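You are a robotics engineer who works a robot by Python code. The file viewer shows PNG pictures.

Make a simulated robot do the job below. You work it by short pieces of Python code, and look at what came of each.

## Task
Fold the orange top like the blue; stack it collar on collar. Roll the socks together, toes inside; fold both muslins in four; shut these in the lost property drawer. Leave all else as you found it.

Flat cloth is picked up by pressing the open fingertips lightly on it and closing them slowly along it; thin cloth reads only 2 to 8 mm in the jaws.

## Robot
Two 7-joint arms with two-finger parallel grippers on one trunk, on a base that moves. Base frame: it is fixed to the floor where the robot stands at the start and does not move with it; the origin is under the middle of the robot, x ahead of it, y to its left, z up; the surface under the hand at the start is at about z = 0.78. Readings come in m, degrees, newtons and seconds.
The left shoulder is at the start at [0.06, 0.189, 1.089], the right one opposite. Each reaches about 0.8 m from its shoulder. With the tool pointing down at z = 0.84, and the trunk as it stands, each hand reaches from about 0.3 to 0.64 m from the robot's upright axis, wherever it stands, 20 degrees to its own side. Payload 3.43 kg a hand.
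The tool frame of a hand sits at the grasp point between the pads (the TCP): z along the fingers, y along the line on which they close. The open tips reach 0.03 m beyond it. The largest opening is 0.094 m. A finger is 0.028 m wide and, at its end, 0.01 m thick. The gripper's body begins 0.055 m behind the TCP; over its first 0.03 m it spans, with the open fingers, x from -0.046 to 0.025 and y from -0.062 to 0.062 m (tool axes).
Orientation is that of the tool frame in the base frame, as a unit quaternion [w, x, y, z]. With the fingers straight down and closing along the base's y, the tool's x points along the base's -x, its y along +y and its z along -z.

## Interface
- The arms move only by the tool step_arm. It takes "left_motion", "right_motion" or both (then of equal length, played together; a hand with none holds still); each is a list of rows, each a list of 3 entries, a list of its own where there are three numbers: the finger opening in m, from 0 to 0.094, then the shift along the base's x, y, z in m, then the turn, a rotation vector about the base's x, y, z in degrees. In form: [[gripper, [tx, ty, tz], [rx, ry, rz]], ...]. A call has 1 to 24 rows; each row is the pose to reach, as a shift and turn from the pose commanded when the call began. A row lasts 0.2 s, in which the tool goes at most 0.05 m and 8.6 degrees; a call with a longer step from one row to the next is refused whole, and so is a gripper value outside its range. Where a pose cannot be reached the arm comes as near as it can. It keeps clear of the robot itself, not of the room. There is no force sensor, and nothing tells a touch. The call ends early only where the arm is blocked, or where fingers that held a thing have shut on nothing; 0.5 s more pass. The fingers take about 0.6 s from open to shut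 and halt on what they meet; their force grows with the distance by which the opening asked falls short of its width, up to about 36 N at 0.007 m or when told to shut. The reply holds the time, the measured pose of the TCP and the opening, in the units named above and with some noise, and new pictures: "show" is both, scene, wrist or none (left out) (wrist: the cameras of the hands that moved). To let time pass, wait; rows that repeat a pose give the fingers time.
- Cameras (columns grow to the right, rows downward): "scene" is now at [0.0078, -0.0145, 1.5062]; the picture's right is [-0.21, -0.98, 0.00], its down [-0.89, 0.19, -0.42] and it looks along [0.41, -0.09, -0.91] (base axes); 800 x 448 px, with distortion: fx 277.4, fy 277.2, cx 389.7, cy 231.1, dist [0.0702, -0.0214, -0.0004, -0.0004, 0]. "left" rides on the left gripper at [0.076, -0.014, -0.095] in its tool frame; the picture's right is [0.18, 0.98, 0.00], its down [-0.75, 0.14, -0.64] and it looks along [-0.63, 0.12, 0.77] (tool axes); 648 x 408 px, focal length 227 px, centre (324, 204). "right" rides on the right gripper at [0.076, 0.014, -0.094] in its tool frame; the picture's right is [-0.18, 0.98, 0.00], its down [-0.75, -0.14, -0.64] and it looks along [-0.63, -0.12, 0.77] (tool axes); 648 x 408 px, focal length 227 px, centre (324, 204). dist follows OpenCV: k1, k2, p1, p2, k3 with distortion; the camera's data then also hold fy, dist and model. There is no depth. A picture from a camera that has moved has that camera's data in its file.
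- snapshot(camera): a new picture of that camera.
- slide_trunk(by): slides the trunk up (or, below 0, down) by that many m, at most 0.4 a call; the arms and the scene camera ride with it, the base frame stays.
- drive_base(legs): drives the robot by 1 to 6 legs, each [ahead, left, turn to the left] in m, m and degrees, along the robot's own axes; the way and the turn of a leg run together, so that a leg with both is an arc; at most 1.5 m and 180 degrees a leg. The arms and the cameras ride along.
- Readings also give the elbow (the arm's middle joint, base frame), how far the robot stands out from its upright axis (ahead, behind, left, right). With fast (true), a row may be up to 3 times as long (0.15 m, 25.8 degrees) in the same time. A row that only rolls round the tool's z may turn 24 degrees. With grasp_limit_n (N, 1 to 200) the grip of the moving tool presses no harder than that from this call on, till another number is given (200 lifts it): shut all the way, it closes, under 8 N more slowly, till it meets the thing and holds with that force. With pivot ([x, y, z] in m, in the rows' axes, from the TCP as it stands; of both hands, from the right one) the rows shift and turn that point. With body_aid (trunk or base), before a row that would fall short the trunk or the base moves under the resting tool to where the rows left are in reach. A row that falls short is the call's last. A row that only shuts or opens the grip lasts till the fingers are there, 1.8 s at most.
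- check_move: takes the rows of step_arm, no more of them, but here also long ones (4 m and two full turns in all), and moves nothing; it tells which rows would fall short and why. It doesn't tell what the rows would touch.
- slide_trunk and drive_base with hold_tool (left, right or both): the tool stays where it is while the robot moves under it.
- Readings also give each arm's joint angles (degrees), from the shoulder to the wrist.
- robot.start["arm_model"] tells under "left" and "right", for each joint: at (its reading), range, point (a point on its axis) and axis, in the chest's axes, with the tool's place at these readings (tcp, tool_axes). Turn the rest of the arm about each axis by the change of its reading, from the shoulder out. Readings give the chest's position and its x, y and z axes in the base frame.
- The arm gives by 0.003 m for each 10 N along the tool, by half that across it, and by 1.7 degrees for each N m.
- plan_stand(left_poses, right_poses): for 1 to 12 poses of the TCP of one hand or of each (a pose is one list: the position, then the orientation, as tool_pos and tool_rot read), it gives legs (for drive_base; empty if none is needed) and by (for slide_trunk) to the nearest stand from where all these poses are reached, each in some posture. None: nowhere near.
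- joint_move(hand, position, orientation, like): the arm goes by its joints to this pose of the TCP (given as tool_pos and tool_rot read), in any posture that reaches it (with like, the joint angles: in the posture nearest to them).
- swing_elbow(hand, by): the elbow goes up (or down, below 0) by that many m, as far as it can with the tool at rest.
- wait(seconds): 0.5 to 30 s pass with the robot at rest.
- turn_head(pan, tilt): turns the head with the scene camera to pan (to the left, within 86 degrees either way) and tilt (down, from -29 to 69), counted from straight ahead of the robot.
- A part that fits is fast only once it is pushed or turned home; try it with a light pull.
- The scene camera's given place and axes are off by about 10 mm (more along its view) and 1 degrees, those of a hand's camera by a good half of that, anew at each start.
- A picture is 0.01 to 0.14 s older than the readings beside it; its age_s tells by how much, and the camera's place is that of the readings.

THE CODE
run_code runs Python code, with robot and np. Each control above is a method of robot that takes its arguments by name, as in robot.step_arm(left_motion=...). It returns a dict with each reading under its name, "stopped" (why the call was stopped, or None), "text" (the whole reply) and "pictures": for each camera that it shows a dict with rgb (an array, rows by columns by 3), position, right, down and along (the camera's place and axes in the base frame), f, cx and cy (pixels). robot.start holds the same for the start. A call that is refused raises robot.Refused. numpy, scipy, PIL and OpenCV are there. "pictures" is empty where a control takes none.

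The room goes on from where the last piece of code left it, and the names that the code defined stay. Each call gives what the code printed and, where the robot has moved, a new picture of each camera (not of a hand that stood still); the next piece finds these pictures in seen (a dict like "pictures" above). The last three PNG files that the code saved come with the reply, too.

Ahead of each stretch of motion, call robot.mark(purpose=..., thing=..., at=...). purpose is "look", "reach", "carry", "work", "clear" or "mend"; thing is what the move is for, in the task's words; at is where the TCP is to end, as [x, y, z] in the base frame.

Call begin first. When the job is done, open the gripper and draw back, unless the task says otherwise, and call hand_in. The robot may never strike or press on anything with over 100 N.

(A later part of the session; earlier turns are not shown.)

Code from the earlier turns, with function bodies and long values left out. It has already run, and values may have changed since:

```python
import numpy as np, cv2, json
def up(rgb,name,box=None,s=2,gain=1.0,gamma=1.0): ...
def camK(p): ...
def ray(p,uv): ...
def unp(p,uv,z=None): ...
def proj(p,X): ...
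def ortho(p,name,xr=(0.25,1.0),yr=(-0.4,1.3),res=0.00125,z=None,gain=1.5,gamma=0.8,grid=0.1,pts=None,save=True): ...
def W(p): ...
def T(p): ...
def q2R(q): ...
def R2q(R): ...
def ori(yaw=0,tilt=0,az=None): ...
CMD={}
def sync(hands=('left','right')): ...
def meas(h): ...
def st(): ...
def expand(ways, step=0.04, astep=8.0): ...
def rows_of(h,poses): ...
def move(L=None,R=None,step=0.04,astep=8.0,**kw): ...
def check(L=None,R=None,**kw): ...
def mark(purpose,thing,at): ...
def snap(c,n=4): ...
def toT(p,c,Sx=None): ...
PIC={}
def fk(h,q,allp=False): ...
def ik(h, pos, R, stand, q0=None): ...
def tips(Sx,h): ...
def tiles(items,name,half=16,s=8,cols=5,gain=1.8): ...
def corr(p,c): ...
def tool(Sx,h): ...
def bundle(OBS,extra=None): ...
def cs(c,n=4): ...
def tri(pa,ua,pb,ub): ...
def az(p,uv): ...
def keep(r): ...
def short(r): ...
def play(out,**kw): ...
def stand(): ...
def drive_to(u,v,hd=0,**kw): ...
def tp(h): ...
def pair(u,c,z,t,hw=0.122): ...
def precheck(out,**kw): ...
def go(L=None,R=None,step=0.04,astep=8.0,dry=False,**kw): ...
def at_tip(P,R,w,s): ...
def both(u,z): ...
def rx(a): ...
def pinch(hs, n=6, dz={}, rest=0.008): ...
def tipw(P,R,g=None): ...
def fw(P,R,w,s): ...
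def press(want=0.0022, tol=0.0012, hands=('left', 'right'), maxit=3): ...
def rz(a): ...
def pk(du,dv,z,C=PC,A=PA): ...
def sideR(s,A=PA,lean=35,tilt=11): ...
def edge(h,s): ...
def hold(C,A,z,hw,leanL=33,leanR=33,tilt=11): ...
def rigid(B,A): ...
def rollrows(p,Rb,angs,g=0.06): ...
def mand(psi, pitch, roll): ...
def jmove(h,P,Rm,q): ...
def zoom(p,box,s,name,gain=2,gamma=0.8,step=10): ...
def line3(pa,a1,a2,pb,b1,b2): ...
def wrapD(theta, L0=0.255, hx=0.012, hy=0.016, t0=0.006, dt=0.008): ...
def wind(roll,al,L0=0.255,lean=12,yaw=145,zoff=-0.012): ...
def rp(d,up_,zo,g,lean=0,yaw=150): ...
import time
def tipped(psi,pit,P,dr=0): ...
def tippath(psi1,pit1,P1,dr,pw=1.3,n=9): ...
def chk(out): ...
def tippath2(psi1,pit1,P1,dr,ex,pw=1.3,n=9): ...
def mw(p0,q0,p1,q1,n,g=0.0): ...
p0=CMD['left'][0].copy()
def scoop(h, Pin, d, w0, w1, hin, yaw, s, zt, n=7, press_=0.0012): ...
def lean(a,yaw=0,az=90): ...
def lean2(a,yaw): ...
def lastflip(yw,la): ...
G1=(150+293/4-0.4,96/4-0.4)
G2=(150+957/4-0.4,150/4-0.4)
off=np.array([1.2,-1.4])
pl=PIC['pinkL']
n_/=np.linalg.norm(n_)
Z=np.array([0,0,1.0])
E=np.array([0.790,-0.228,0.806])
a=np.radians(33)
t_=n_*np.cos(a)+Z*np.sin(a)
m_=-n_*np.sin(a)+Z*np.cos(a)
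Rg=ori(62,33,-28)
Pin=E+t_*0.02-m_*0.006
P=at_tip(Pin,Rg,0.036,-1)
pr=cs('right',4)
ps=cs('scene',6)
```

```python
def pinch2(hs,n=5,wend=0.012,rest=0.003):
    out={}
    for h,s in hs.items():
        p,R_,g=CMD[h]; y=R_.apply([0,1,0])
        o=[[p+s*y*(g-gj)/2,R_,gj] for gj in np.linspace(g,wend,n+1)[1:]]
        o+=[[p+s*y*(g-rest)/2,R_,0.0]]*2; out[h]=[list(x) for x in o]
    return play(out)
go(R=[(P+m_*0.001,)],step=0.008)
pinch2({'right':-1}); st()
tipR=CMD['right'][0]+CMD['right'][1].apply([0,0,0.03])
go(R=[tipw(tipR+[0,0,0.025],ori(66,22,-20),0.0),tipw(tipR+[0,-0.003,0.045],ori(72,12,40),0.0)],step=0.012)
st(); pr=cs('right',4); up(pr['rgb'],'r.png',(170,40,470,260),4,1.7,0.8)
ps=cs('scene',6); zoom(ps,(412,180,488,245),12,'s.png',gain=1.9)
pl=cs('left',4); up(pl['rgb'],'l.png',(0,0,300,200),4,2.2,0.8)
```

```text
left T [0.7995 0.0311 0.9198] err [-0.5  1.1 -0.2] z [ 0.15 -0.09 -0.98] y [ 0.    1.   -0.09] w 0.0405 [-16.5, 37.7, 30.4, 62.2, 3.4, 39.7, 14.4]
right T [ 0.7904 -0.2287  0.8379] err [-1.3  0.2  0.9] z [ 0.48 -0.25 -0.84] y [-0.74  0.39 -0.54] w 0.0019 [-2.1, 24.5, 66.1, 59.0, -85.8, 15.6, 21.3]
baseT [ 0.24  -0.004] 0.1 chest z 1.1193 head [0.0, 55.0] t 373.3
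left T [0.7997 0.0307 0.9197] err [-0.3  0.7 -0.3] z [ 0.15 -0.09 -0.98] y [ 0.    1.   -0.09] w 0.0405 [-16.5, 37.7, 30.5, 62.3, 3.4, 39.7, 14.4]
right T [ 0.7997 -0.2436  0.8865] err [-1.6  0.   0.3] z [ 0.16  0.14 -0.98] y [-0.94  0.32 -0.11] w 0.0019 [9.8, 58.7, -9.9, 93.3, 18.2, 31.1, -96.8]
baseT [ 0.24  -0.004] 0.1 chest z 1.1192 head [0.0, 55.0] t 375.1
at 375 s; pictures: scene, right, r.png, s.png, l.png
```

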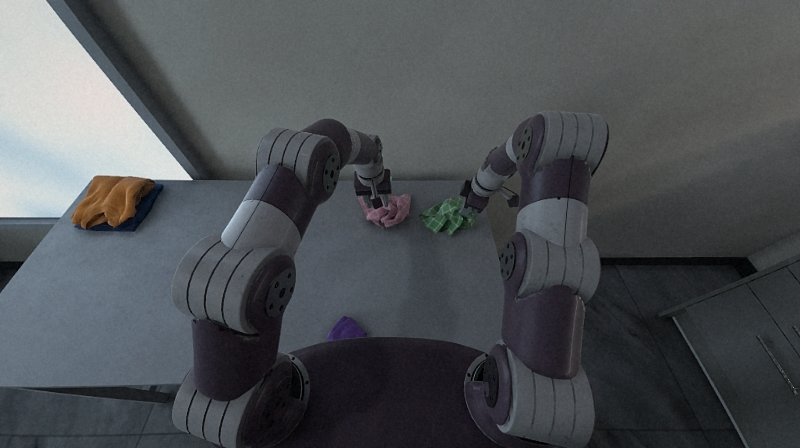

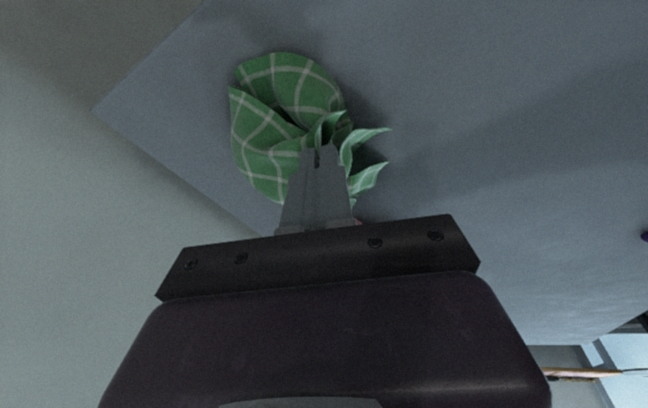

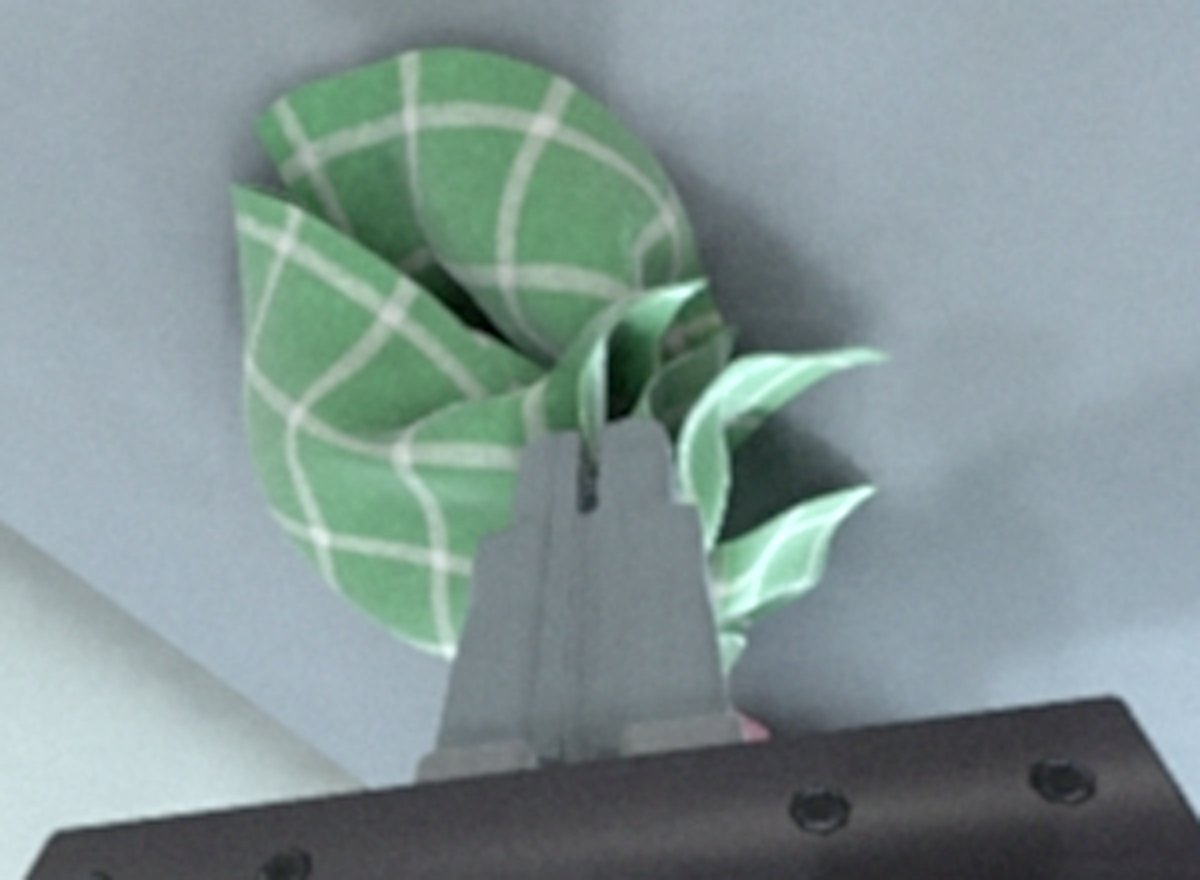

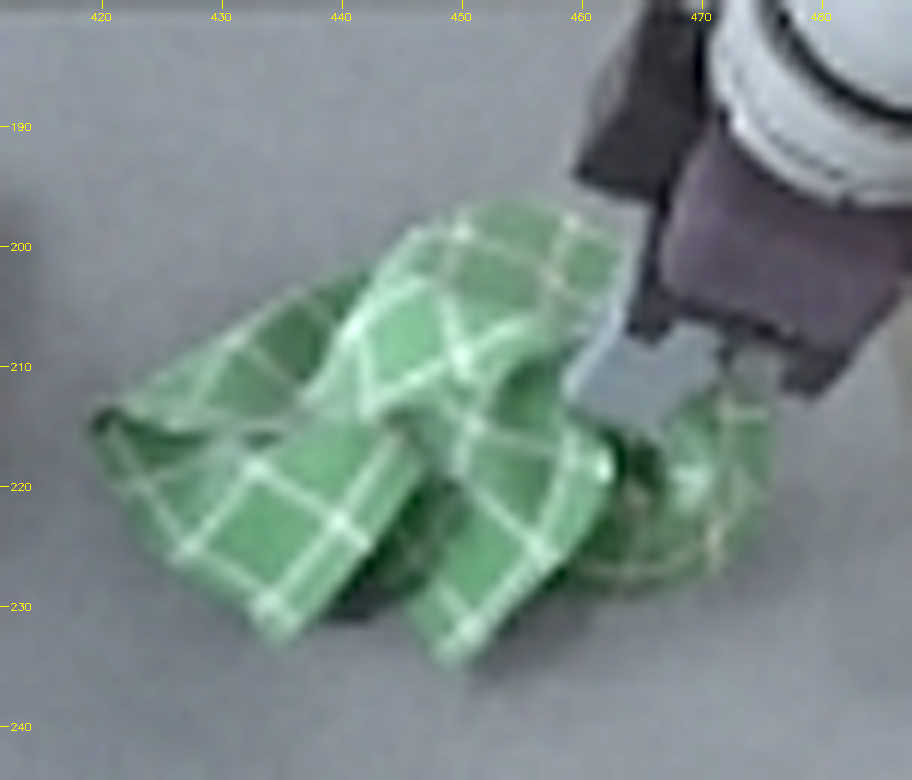

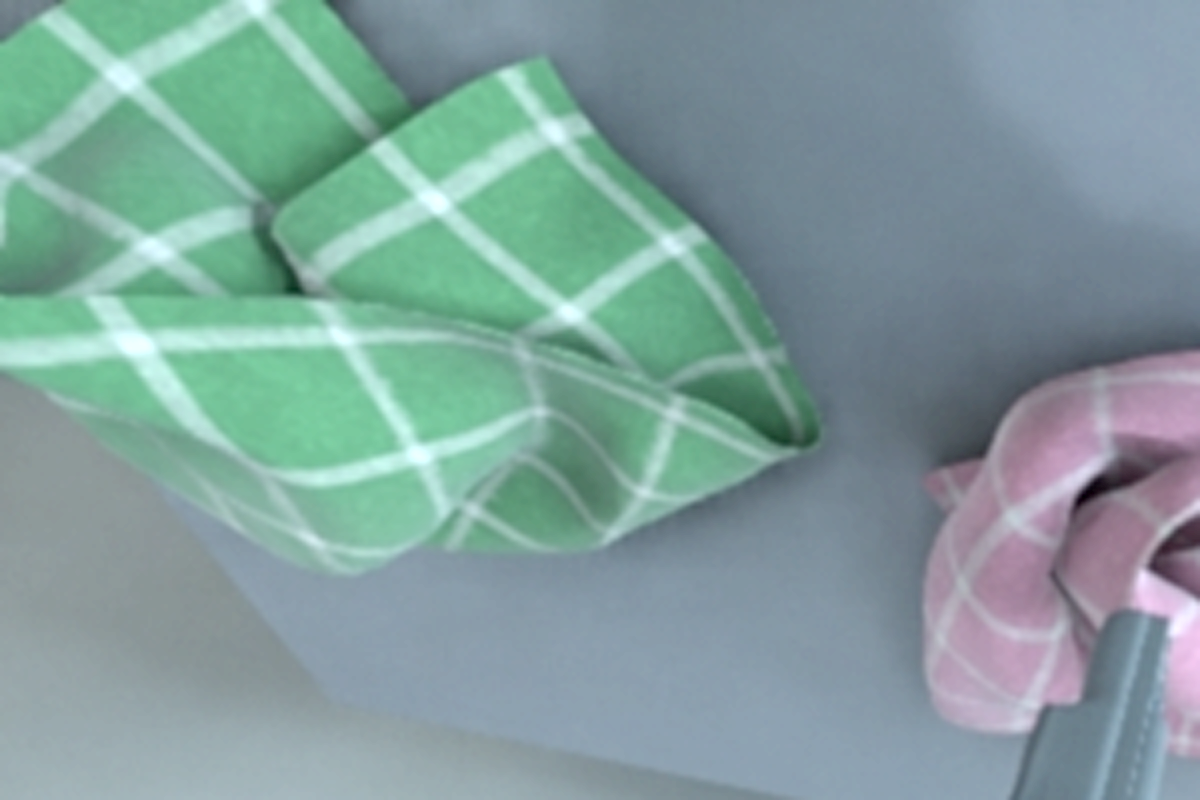

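```python
ps=cs('scene',10); pl=cs('left',6)
off=np.array([0.3,-1.4])
for nm,a_,b_ in[('corner',(434.8,233),(546,58)),('11',(434,230),(553,130)),('21',(427.3,225.3),(672,245)),('12',(440,223),(433,203)),('22',(433,218.3),(570,315)),('fold',(419.5,214.5),(818,438))]:
    X,e=tri(ps,np.array(a_)+off,pl,(b_[0]/4-0.4,b_[1]/4-0.4)); print(nm,X.round(4),round(e,4))
print(tri(pr,(170+875/4,40+488/4),pl,(546/4,58/4)))
```

```text
corner [ 0.7745 -0.1554  0.7791] 0.0074
11 [ 0.7847 -0.1539  0.7842] 0.004
21 [ 0.8022 -0.1331  0.786 ] 0.0043
12 [ 0.7983 -0.1721  0.8035] 0.0051
22 [ 0.8167 -0.151   0.8035] 0.0063
fold [ 0.8466 -0.1101  0.784 ] 0.0081
(array([ 0.7741676 , -0.15409341,  0.77648164]), np.float64(0.003762868431007362))
at 375 s; pictures: none, as the robot has not moved
```

```python
ZL=0.778
dd=rz(-55).apply([1,0,0])
sc,th=scoop('left',(0.798,-0.157),dd,0.04,0.013,0.006,35,-1,ZL,n=6); print(th)
tipR=CMD['right'][0]+CMD['right'][1].apply([0,0,0.03])
mark('reach','green muslin',sc[0][0])
go(L=[(sc[0][0]+[-0.012,0.03,0.07],sc[0][1],0.04),(sc[0][0]+[0,0.002,0.022],)],R=[tipw(tipR,ori(80,30,75),0.0),None],step=[0.035,0.02]); st()
pl=cs('left',4); up(pl['rgb'],'l.png',(170,40,470,260),4,2.2,0.8)
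ortho(pl,'o.png',xr=(0.73,0.87),yr=(-0.24,-0.06),res=0.0002,z=0.783,grid=0.02,gain=2.0)
```

```text
20.05104256650592
left T [ 0.7835 -0.135   0.833 ] err [-0.6  0.2  0.3] z [ 0.09 -0.12 -0.99] y [-0.57  0.81 -0.15] w 0.0405 [-32.6, 67.0, 17.7, 39.7, 4.1, 47.6, 65.3]
right T [ 0.801  -0.2544  0.883 ] err [-1.2 -0.3  0.1] z [ 0.13  0.49 -0.86] y [-0.98  0.19 -0.04] w 0.0019 [18.9, 66.0, -10.0, 83.1, 40.4, 50.7, -127.8]
baseT [ 0.24  -0.004] 0.1 chest z 1.1193 head [0.0, 55.0] t 378.1
at 378 s; pictures: scene, right, left, l.png, o.png
```

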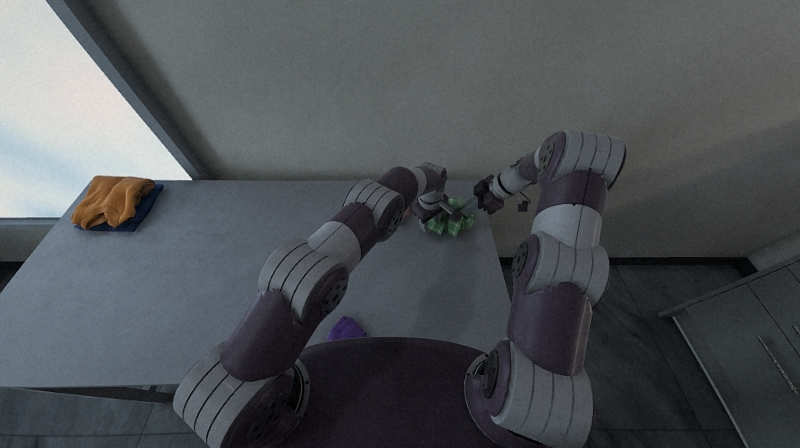

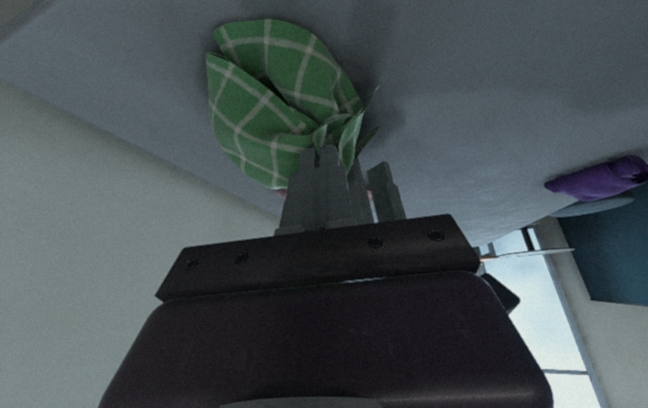

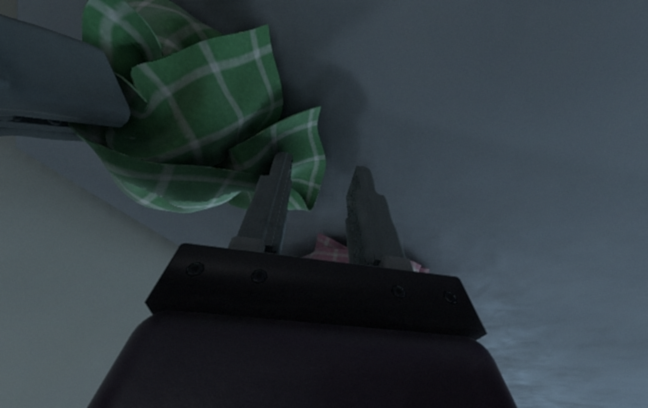

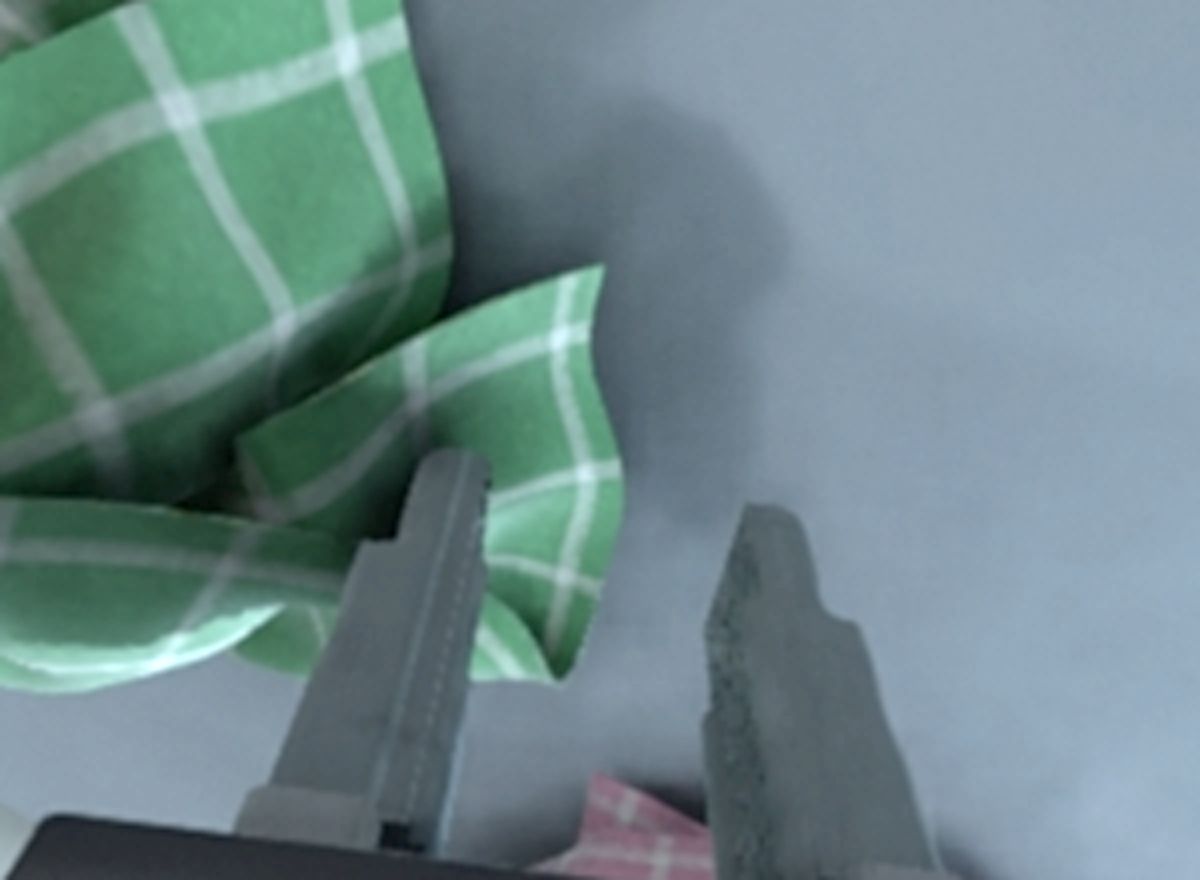

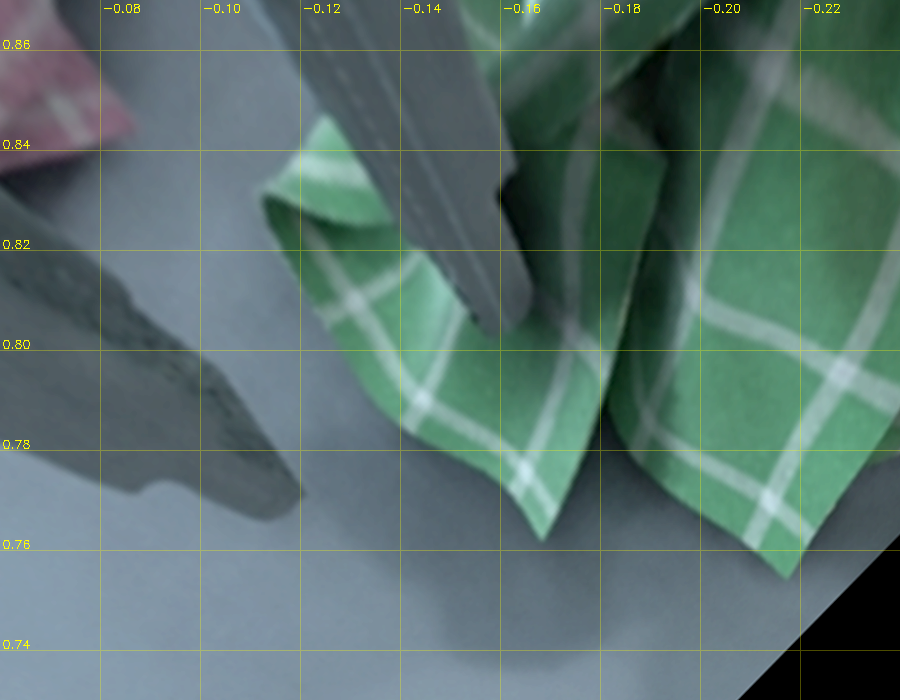

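```python
sc,th=scoop('left',(0.787,-0.164),dd,0.04,0.013,0.005,35,-1,ZL,n=6)
go(L=[(sc[0][0]+[0,0,0.012],sc[0][1],0.04),tuple(sc[0])],step=[0.012,0.008]); st()
last=[sc[-1][0]+sc[-1][1].apply([0,-0.004,0]),sc[-1][1],0.0]
play({'left':sc[1:]+[last,last]}); st()
pl=cs('left',3); up(pl['rgb'],'l.png',(170,40,470,260),4,2.2,0.8)
```

```text
left T [ 0.7725 -0.1441  0.8114] err [-0.9  0.5  1.2] z [ 0.07 -0.1  -0.99] y [-0.57  0.81 -0.13] w 0.0405 [-34.1, 70.5, 16.9, 37.9, 3.5, 47.8, 67.1]
right T [ 0.801  -0.2544  0.8837] err [-1.2 -0.3  0.8] z [ 0.13  0.49 -0.86] y [-0.98  0.19 -0.04] w 0.0019 [18.9, 65.9, -10.1, 83.1, 40.3, 50.8, -127.8]
baseT [ 0.24  -0.004] 0.1 chest z 1.1193 head [0.0, 55.0] t 379.4
left T [ 0.7793 -0.1539  0.8119] err [-1.2  0.9  1. ] z [ 0.17 -0.24 -0.96] y [-0.55  0.78 -0.29] w 0.0 [-33.4, 63.5, 24.4, 43.2, 10.8, 33.0, 60.3]
right T [ 0.801  -0.2545  0.8836] err [-1.2 -0.4  0.7] z [ 0.13  0.49 -0.86] y [-0.98  0.19 -0.04] w 0.0019 [18.9, 66.0, -10.1, 83.1, 40.3, 50.8, -127.7]
baseT [ 0.24  -0.004] 0.1 chest z 1.1193 head [0.0, 55.0] t 381.0
at 381 s; pictures: scene, left, l.png
```

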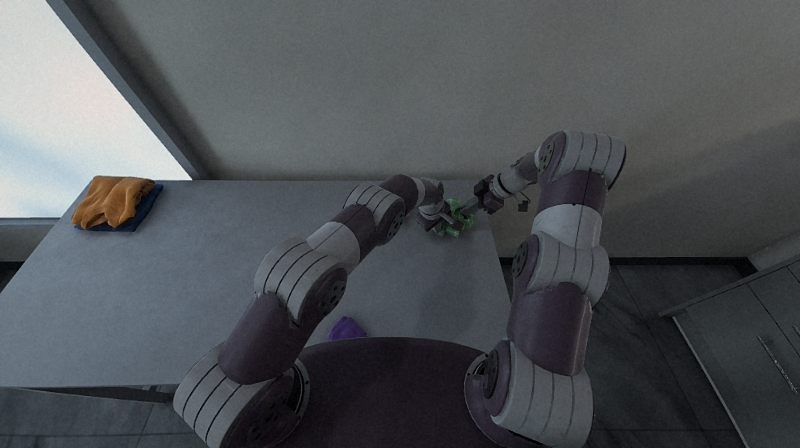

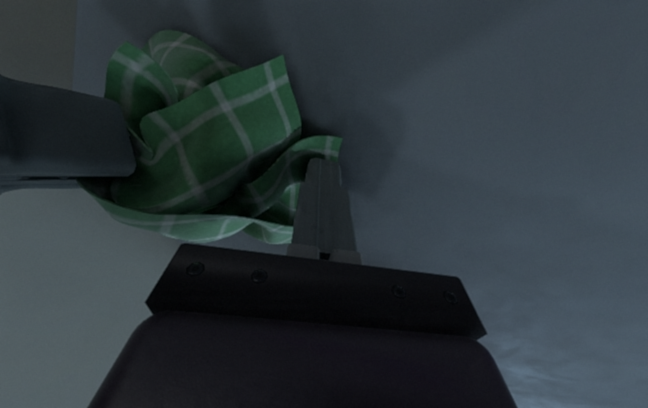

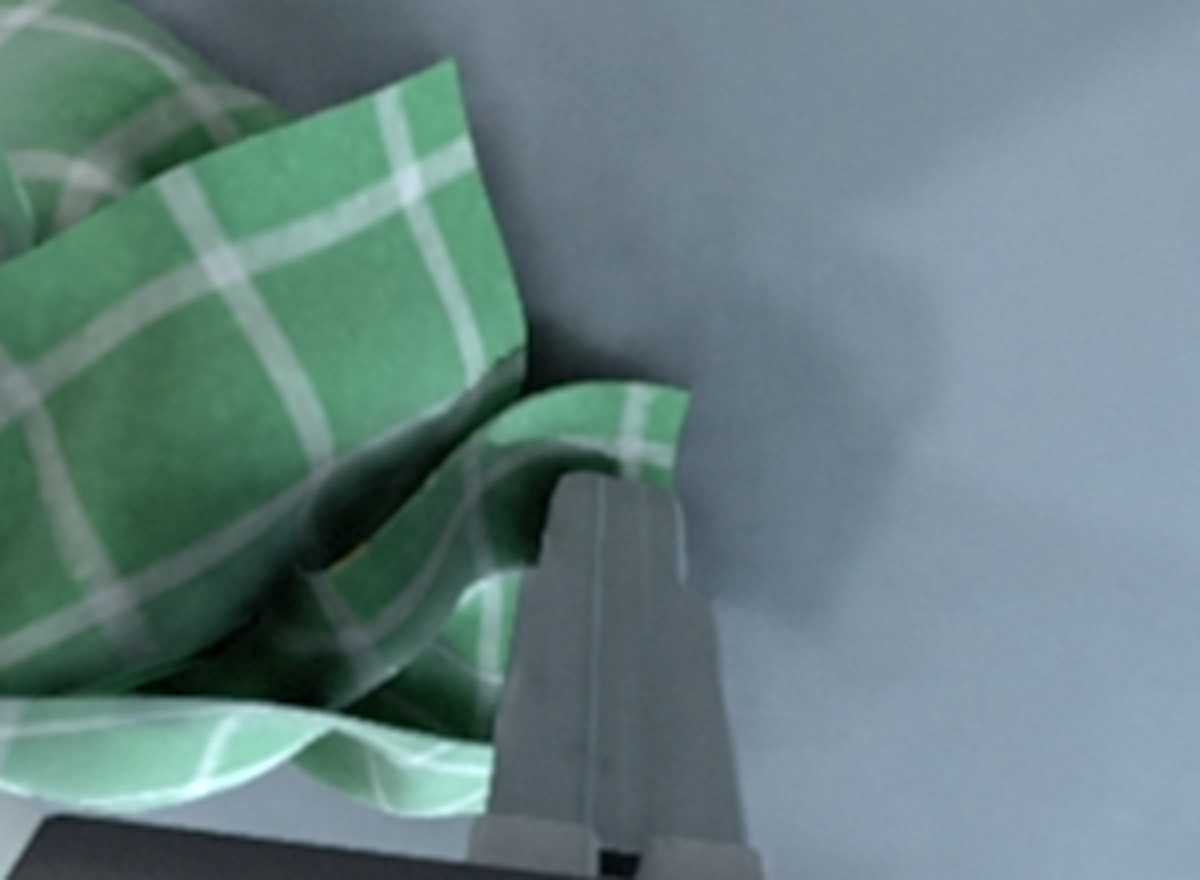

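```python
tipL=CMD['left'][0]+CMD['left'][1].apply([0,0,0.03]); print(tipL)
Rv=ori(35,3,-55); yv=rz(125).apply([1,0,0])
t0=np.array([tipL[0],tipL[1],ZL+0.0005])-yv*0.003
mark('mend','green muslin',t0+yv*0.03)
go(L=[tipw(t0+[0,0,0.006],ori(35,10,-55),0.0),tipw(t0+[0,0,0.003],Rv,0.0),tipw(t0,Rv,0.0)],step=0.006)
press(hands=('left',),want=0.0015,tol=0.0008)
p0=CMD['left'][0].copy()
go(L=[(p0+yv*0.035+[-0.004,-0.003,0],),(p0+yv*0.03+[-0.004,-0.003,0.018],None,0.03)],step=[0.008,0.015]); st()
pl=cs('left',4); up(pl['rgb'],'l.png',(170,40,470,260),4,2.2,0.8)
ortho(pl,'o.png',xr=(0.71,0.85),yr=(-0.23,-0.05),res=0.0002,z=0.78,grid=0.02,gain=2.0)
```

```text
[ 0.78562998 -0.16204341  0.7822619 ]
CHECK(4 rows): left hand would fall short: row 3, 4 (row 3: joint 6 at its end (1 is at the shoulder); short by 0.003 m and 4.0 degrees; no clear posture reaches the last pose from here; it does with the base 0.1 m ahead and 0.0 to the left; it does with the tool turned by [-13.0, -8.0, 0.0] degrees about the base axes; with body_aid the robot looks for a place from which the rows are in reach)
Traceback (most recent call last):
  File "code135", line 5, in <module>
    go(L=[tipw(t0+[0,0,0.006],ori(35,10,-55),0.0),tipw(t0+[0,0,0.003],Rv,0.0),tipw(t0,Rv,0.0)],step=0.006)
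    ~~^^^^^^^^^^^^^^^^^^^^^^^^^^^^^^^^^^^^^^^^^^^^^^^^^^^^^^^^^^^^^^^^^^^^^^^^^^^^^^^^^^^^^^^^^^^^^^^^^^^^
  File "code23", line 16, in go
    if not ok: raise RuntimeError('not run')
               ^^^^^^^^^^^^^^^^^^^^^^^^^^^^^
RuntimeError: not run
at 381 s; pictures: scene
```

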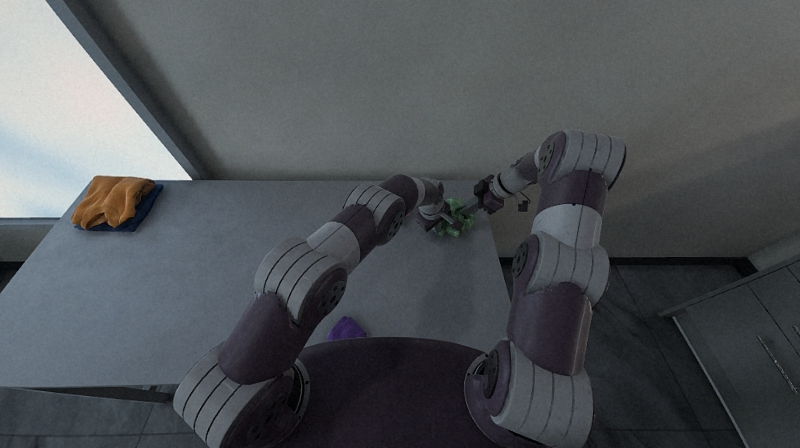

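```python
Rv=ori(35,9,-45); yv=rz(135).apply([1,0,0])
t0=np.array([tipL[0],tipL[1],ZL+0.0025])-yv*0.007
go(L=[tipw(tipL+[0,0,0.004],ori(35,12,-50),0.0),tipw(t0+[0,0,0.005],Rv,0.0),tipw(t0,Rv,0.0)],step=0.006)
press(hands=('left',),want=0.0018,tol=0.0008)
t1=CMD['left'][0]+Rv.apply([0,0,0.03]); t2=t1+yv*0.07
go(L=[tipw(t2+[0,0,-0.0005],ori(35,5,-45),0.0),tipw(t2-yv*0.006+[0,0,0.02],ori(35,0),0.03)],step=[0.012,0.015]); st()
pl=cs('left',4); up(pl['rgb'],'l.png',(170,40,470,260),4,2.2,0.8)
ortho(pl,'o.png',xr=(0.68,0.84),yr=(-0.22,-0.03),res=0.0002,z=0.78,grid=0.02,gain=2.0)
```

```text
press {'left': (np.float64(0.8091), np.float64(1.7))}
left T [ 0.7435 -0.1204  0.8288] err [-1.9  1.4  1. ] z [ 0.  0. -1.] y [-0.58  0.82  0.  ] w 0.0302 [-34.8, 63.2, 19.9, 45.2, -0.2, 51.6, 70.3]
right T [ 0.8009 -0.2544  0.8838] err [-1.3 -0.3  0.9] z [ 0.13  0.49 -0.86] y [-0.98  0.19 -0.04] w 0.0019 [18.9, 65.9, -10.1, 83.1, 40.3, 50.8, -127.8]
baseT [ 0.24  -0.004] 0.1 chest z 1.1193 head [0.0, 55.0] t 386.2
at 386 s; pictures: scene, left, l.png, o.png
```

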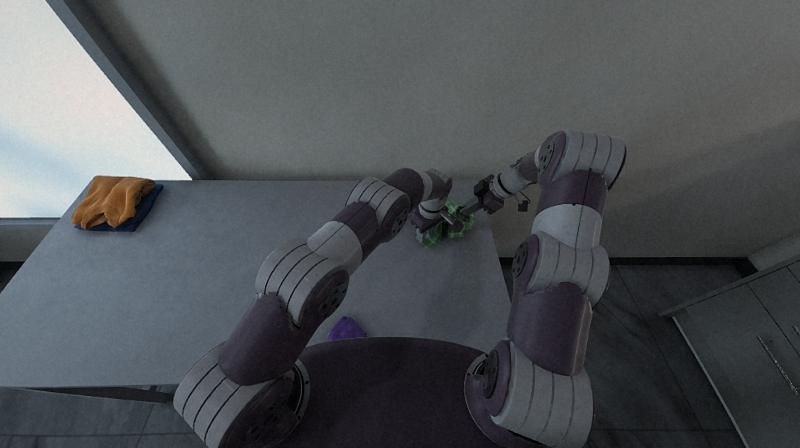

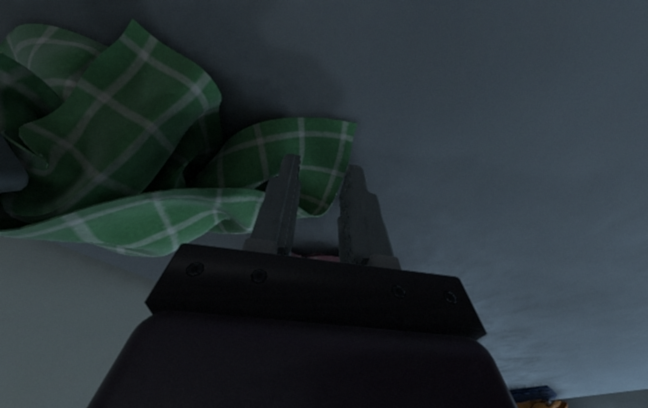

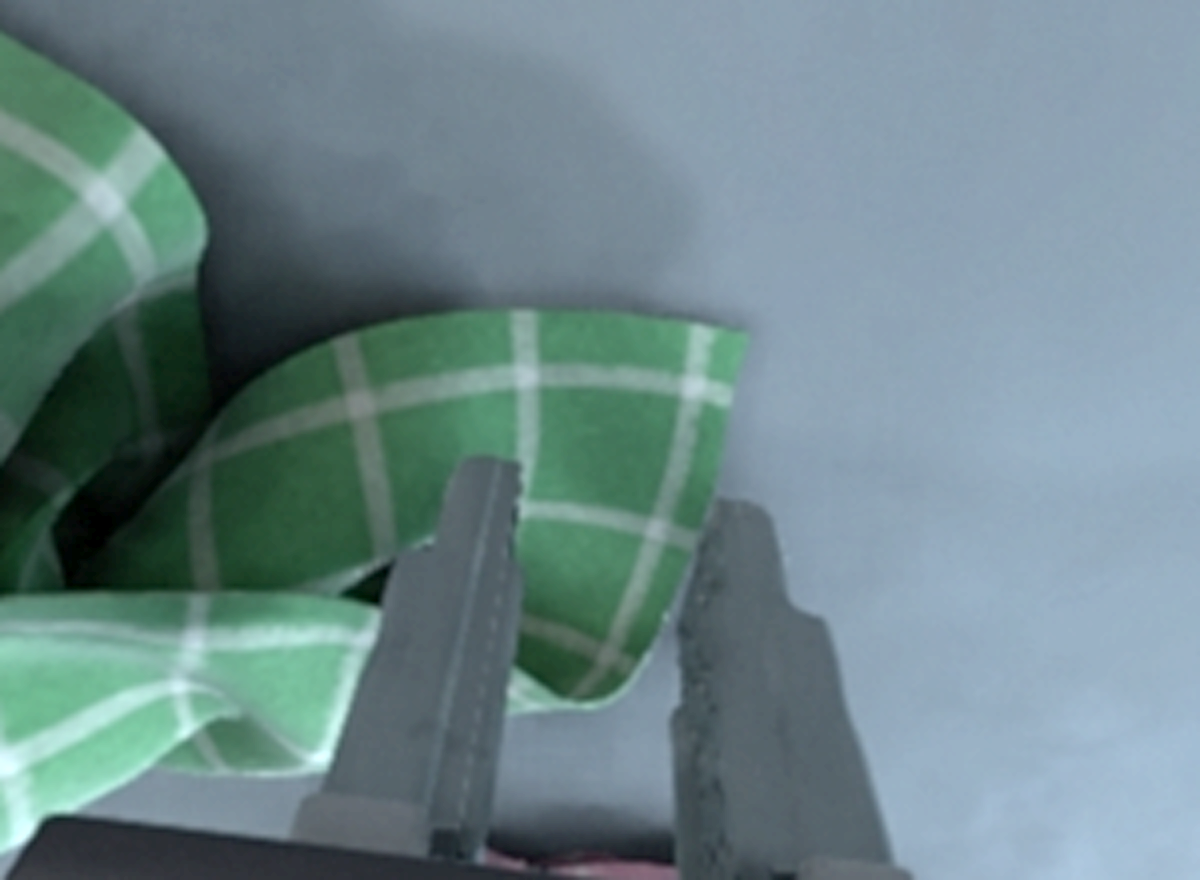

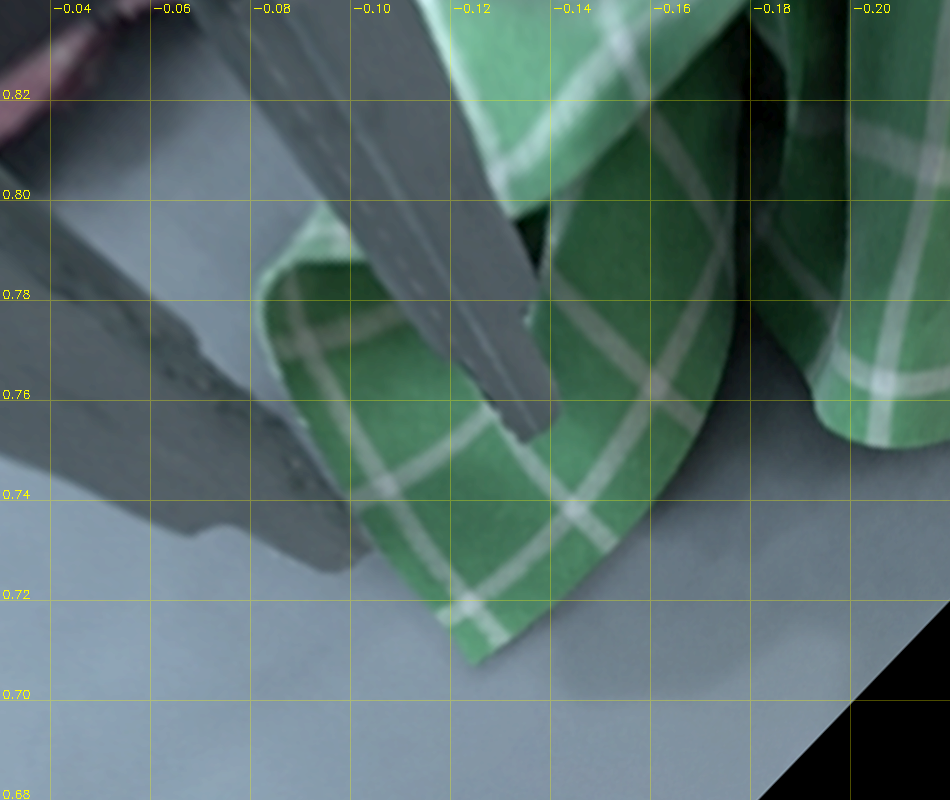

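```python
P=np.array([0.7325,-0.131,0.8072])
go(L=[(P+[0,0,0.008],ori(37,0),0.03),(P,)],step=[0.015,0.008])
press(hands=('left',),want=0.002,tol=0.0008)
pinch2({'left':0},n=4); st()
pl=cs('left',3); up(pl['rgb'],'l.png',(170,40,470,260),4,2.2,0.8)
```

```text
press {'left': (np.float64(0.8079), np.float64(1.8))}
left T [ 0.7308 -0.1305  0.808 ] err [-1.7  0.5  1.9] z [-0.  0. -1.] y [-0.6  0.8  0. ] w 0.0019 [-36.4, 65.2, 20.6, 44.6, -0.1, 49.6, 73.6]
right T [ 0.8009 -0.2543  0.8838] err [-1.3 -0.2  0.9] z [ 0.13  0.49 -0.86] y [-0.98  0.19 -0.04] w 0.0019 [18.9, 66.0, -10.1, 83.1, 40.3, 50.8, -127.7]
baseT [ 0.24  -0.004] 0.1 chest z 1.1193 head [0.0, 55.0] t 394.5
at 395 s; pictures: scene, left, l.png
```

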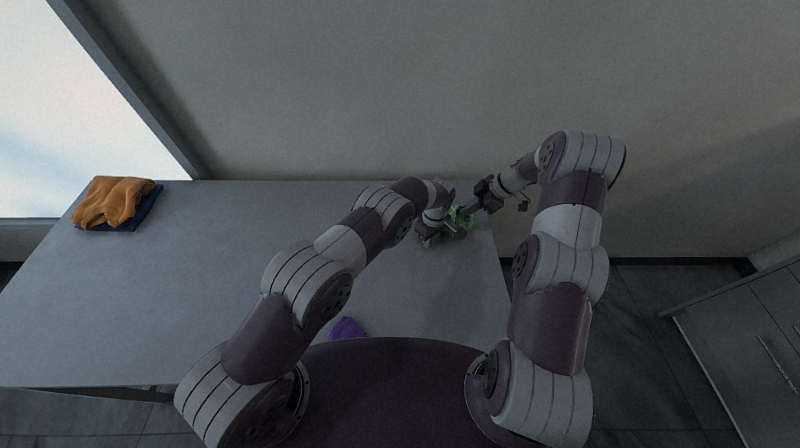

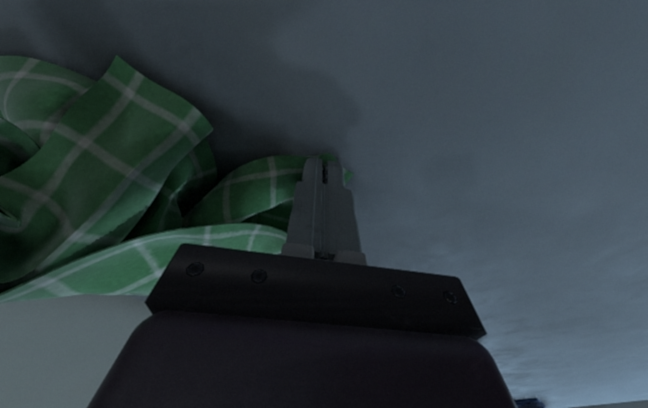

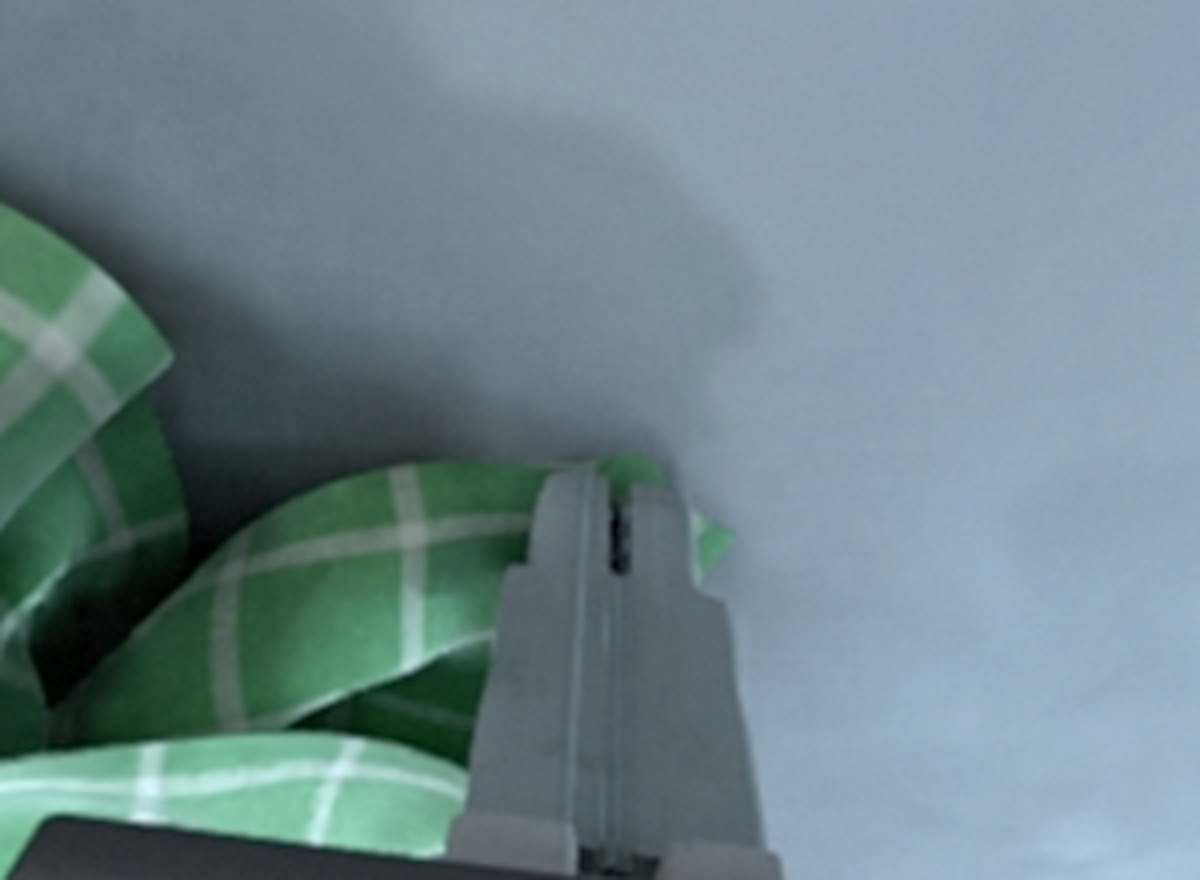

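```python
mark('work','green muslin',[0.68,0.0,1.15])
go(L=[tipw([0.725,-0.11,0.83],ori(15,3,-20),0.0),tipw([0.71,-0.06,0.92],ori(-35,10,0),0.0),tipw([0.70,-0.0,1.03],ori(-75,18,0),0.0),tipw([0.70,0.035,1.11],ori(-90,25,0),0.0)],
   R=[tipw([0.79,-0.24,0.885],ori(82,22,65),0.0),tipw([0.75,-0.225,0.95],ori(86,14,30),0.0),tipw([0.71,-0.195,1.04],ori(90,18,0),0.0),tipw([0.70,-0.18,1.11],ori(90,25,0),0.0)],step=0.03)
st(); time.sleep(1.5)
ps=cs('scene',6); zoom(ps,(350,150,500,290),7,'s.png',gain=1.9)
pl=cs('left',3); pr=cs('right',3); up(pl['rgb'],'l.png',(170,0,470,260),3,2.2,0.8); up(pr['rgb'],'r.png',(170,0,470,260),3,1.8,0.8)
```

```text
left T [0.6855 0.035  1.1374] err [-1.8 -0.   0.2] z [ 0.43  0.   -0.9 ] y [ 0.9  -0.    0.43] w 0.0019 [-27.0, -4.5, 25.0, 95.5, -16.7, 42.5, -52.7]
right T [ 0.6858 -0.1797  1.1376] err [-1.5  0.3  0.4] z [ 0.42  0.   -0.91] y [-0.91  0.   -0.42] w 0.0019 [-2.2, 9.4, -13.4, 124.7, -1.7, 34.6, -86.7]
baseT [ 0.24  -0.004] 0.1 chest z 1.1153 head [0.0, 55.0] t 399.5
at 401 s; pictures: scene, right, left, s.png, l.png, r.png
```

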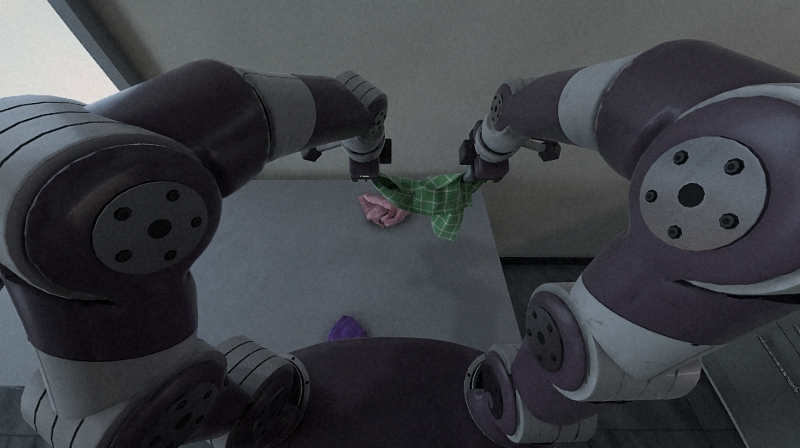

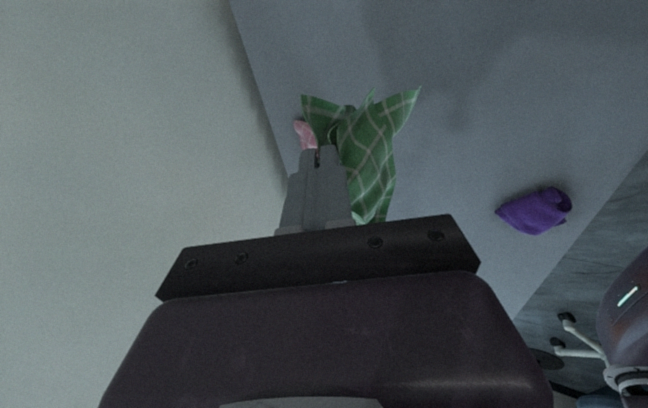

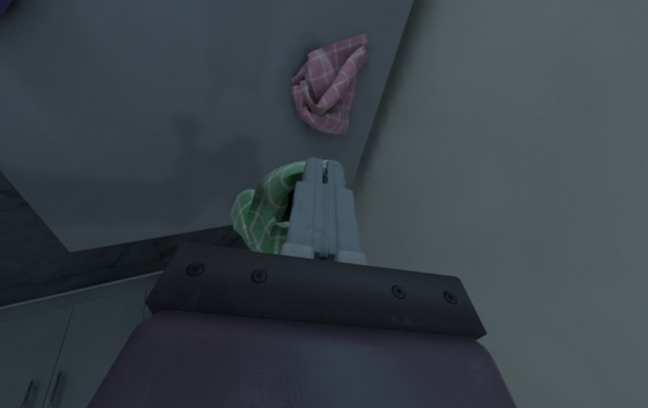

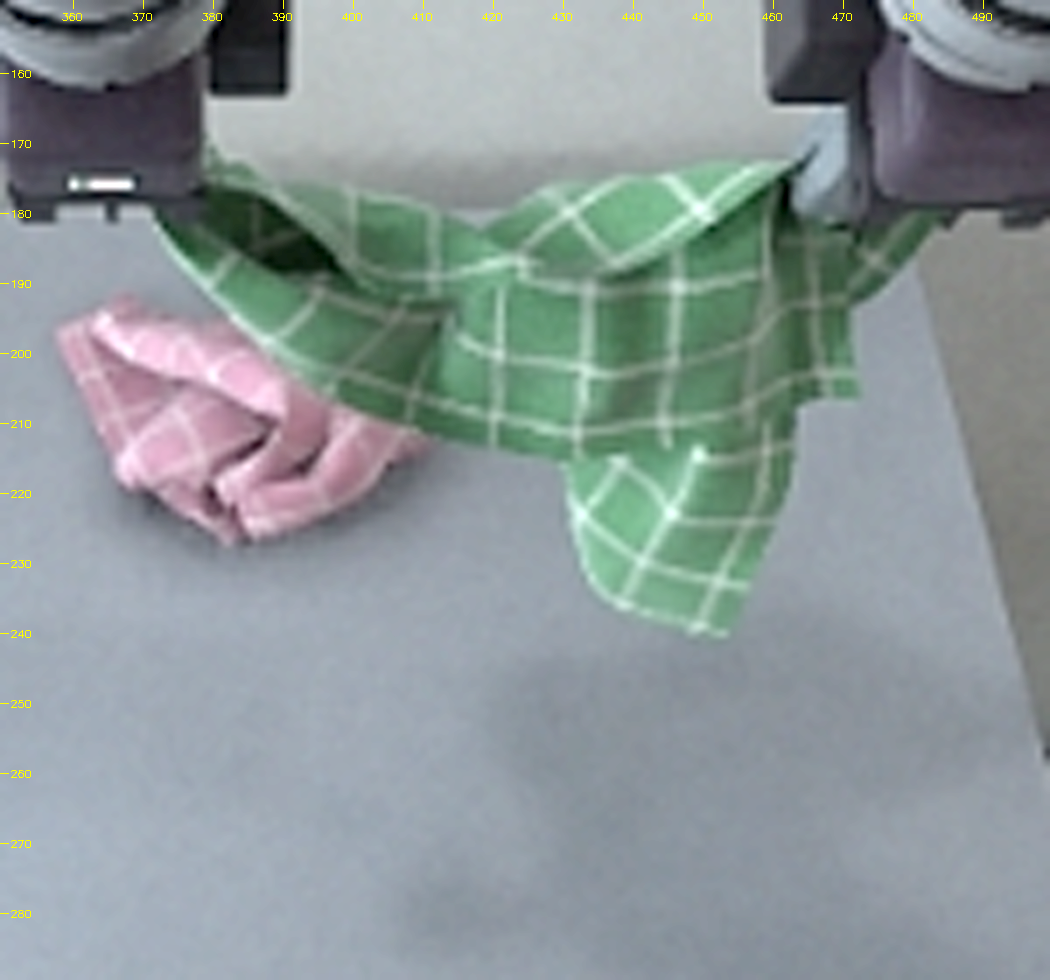

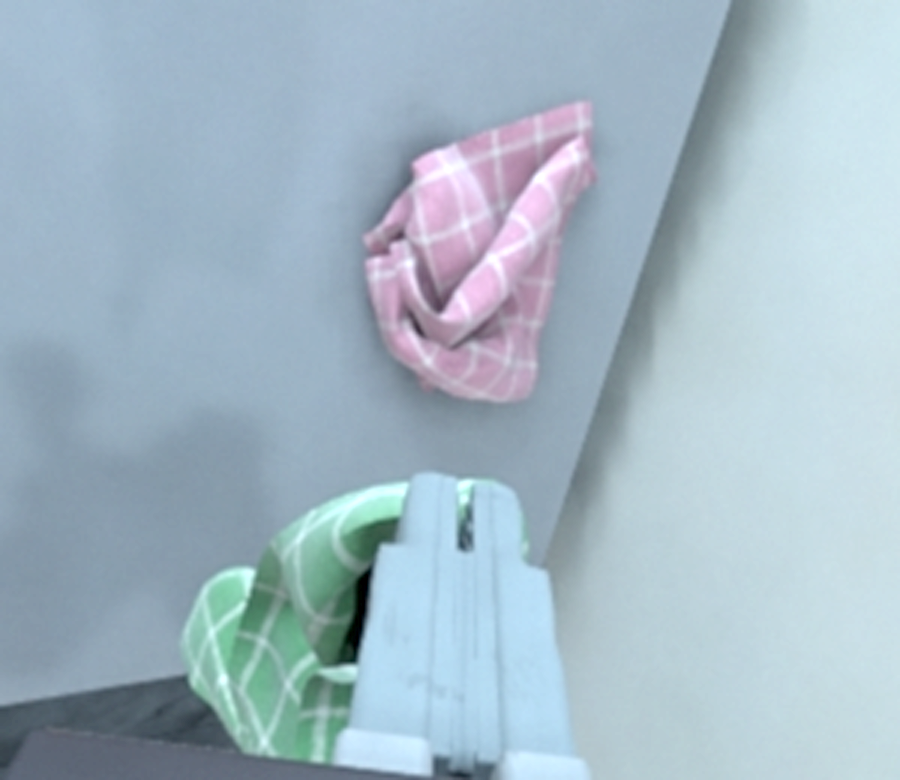

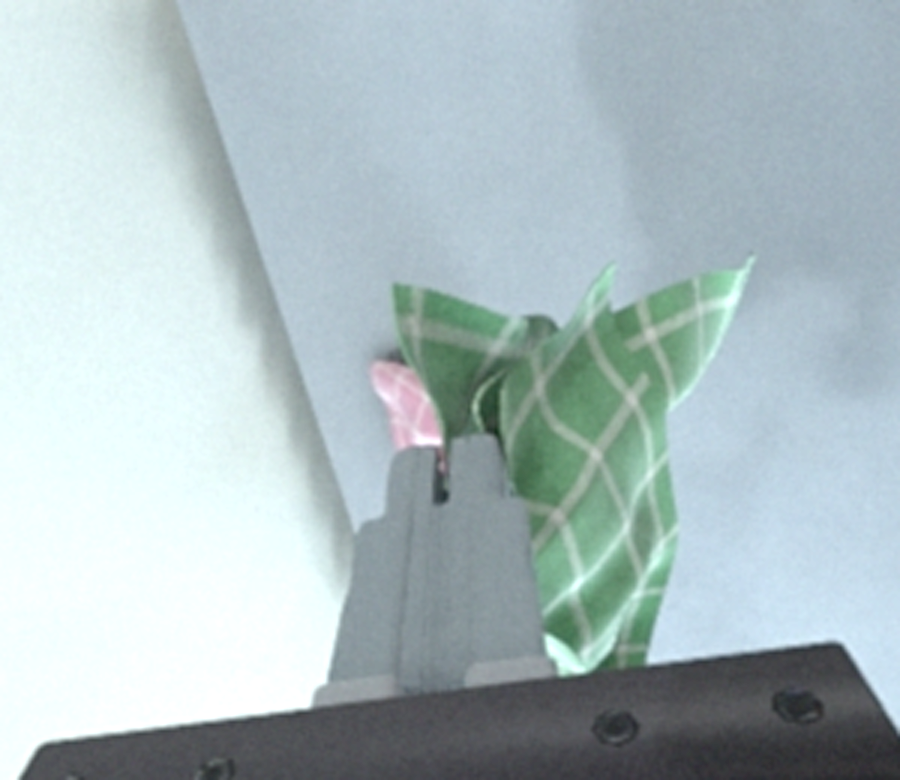

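```python
mark('mend','green muslin',[0.56,-0.22,0.82])
drive_to(0.17,-0.012)
go(L=[tipw([0.70,-0.01,1.0],ori(-90,15,0),0.0),tipw([0.69,-0.01,0.95],ori(-90,10,0),0.0),tipw([0.57,-0.01,0.81],ori(-90,0),0.0),tipw([0.55,-0.01,0.80],ori(-90,0),0.0)],
   R=[tipw([0.70,-0.225,1.0],ori(90,15,0),0.0),tipw([0.69,-0.225,0.95],ori(90,10,0),0.0),tipw([0.57,-0.225,0.81],ori(90,0),0.0),tipw([0.55,-0.225,0.793],ori(90,0),0.0)],step=0.03)
pr=cs('right',3); up(pr['rgb'],'r0.png',(170,0,470,260),3,1.8,0.8)
p0=CMD['right'][0].copy()
go(R=[(p0,None,0.03),(p0+[-0.005,-0.005,0.02],None,0.03),(p0+[0.02,-0.015,0.09],ori(80,0),0.03)],step=[0.01,0.015,0.03]); st()
ps=cs('scene',8); ortho(ps,'o.png',xr=(0.45,0.85),yr=(-0.36,0.1),res=0.0004,z=0.785,grid=0.05)
pr=cs('right',4); up(pr['rgb'],'r.png',(100,0,500,260),3,1.8,0.8)
```

```text
left T [ 0.5495 -0.0096  0.8304] err [-0.5  0.4  0.4] z [ 0.  0. -1.] y [1. 0. 0.] w 0.0019 [-30.5, 29.3, 40.6, 88.7, -0.6, 21.1, -58.4]
right T [ 0.5692 -0.2403  0.9132] err [-0.8 -0.3  0.2] z [-0. -0. -1.] y [-0.99  0.17  0.  ] w 0.03 [6.6, 32.8, 3.6, 121.3, -0.4, 22.4, -86.6]
baseT [ 0.164 -0.008] -0.2 chest z 1.1152 head [0.0, 55.0] t 408.2
at 408 s; pictures: scene, right, left, r0.png, o.png, r.png
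```

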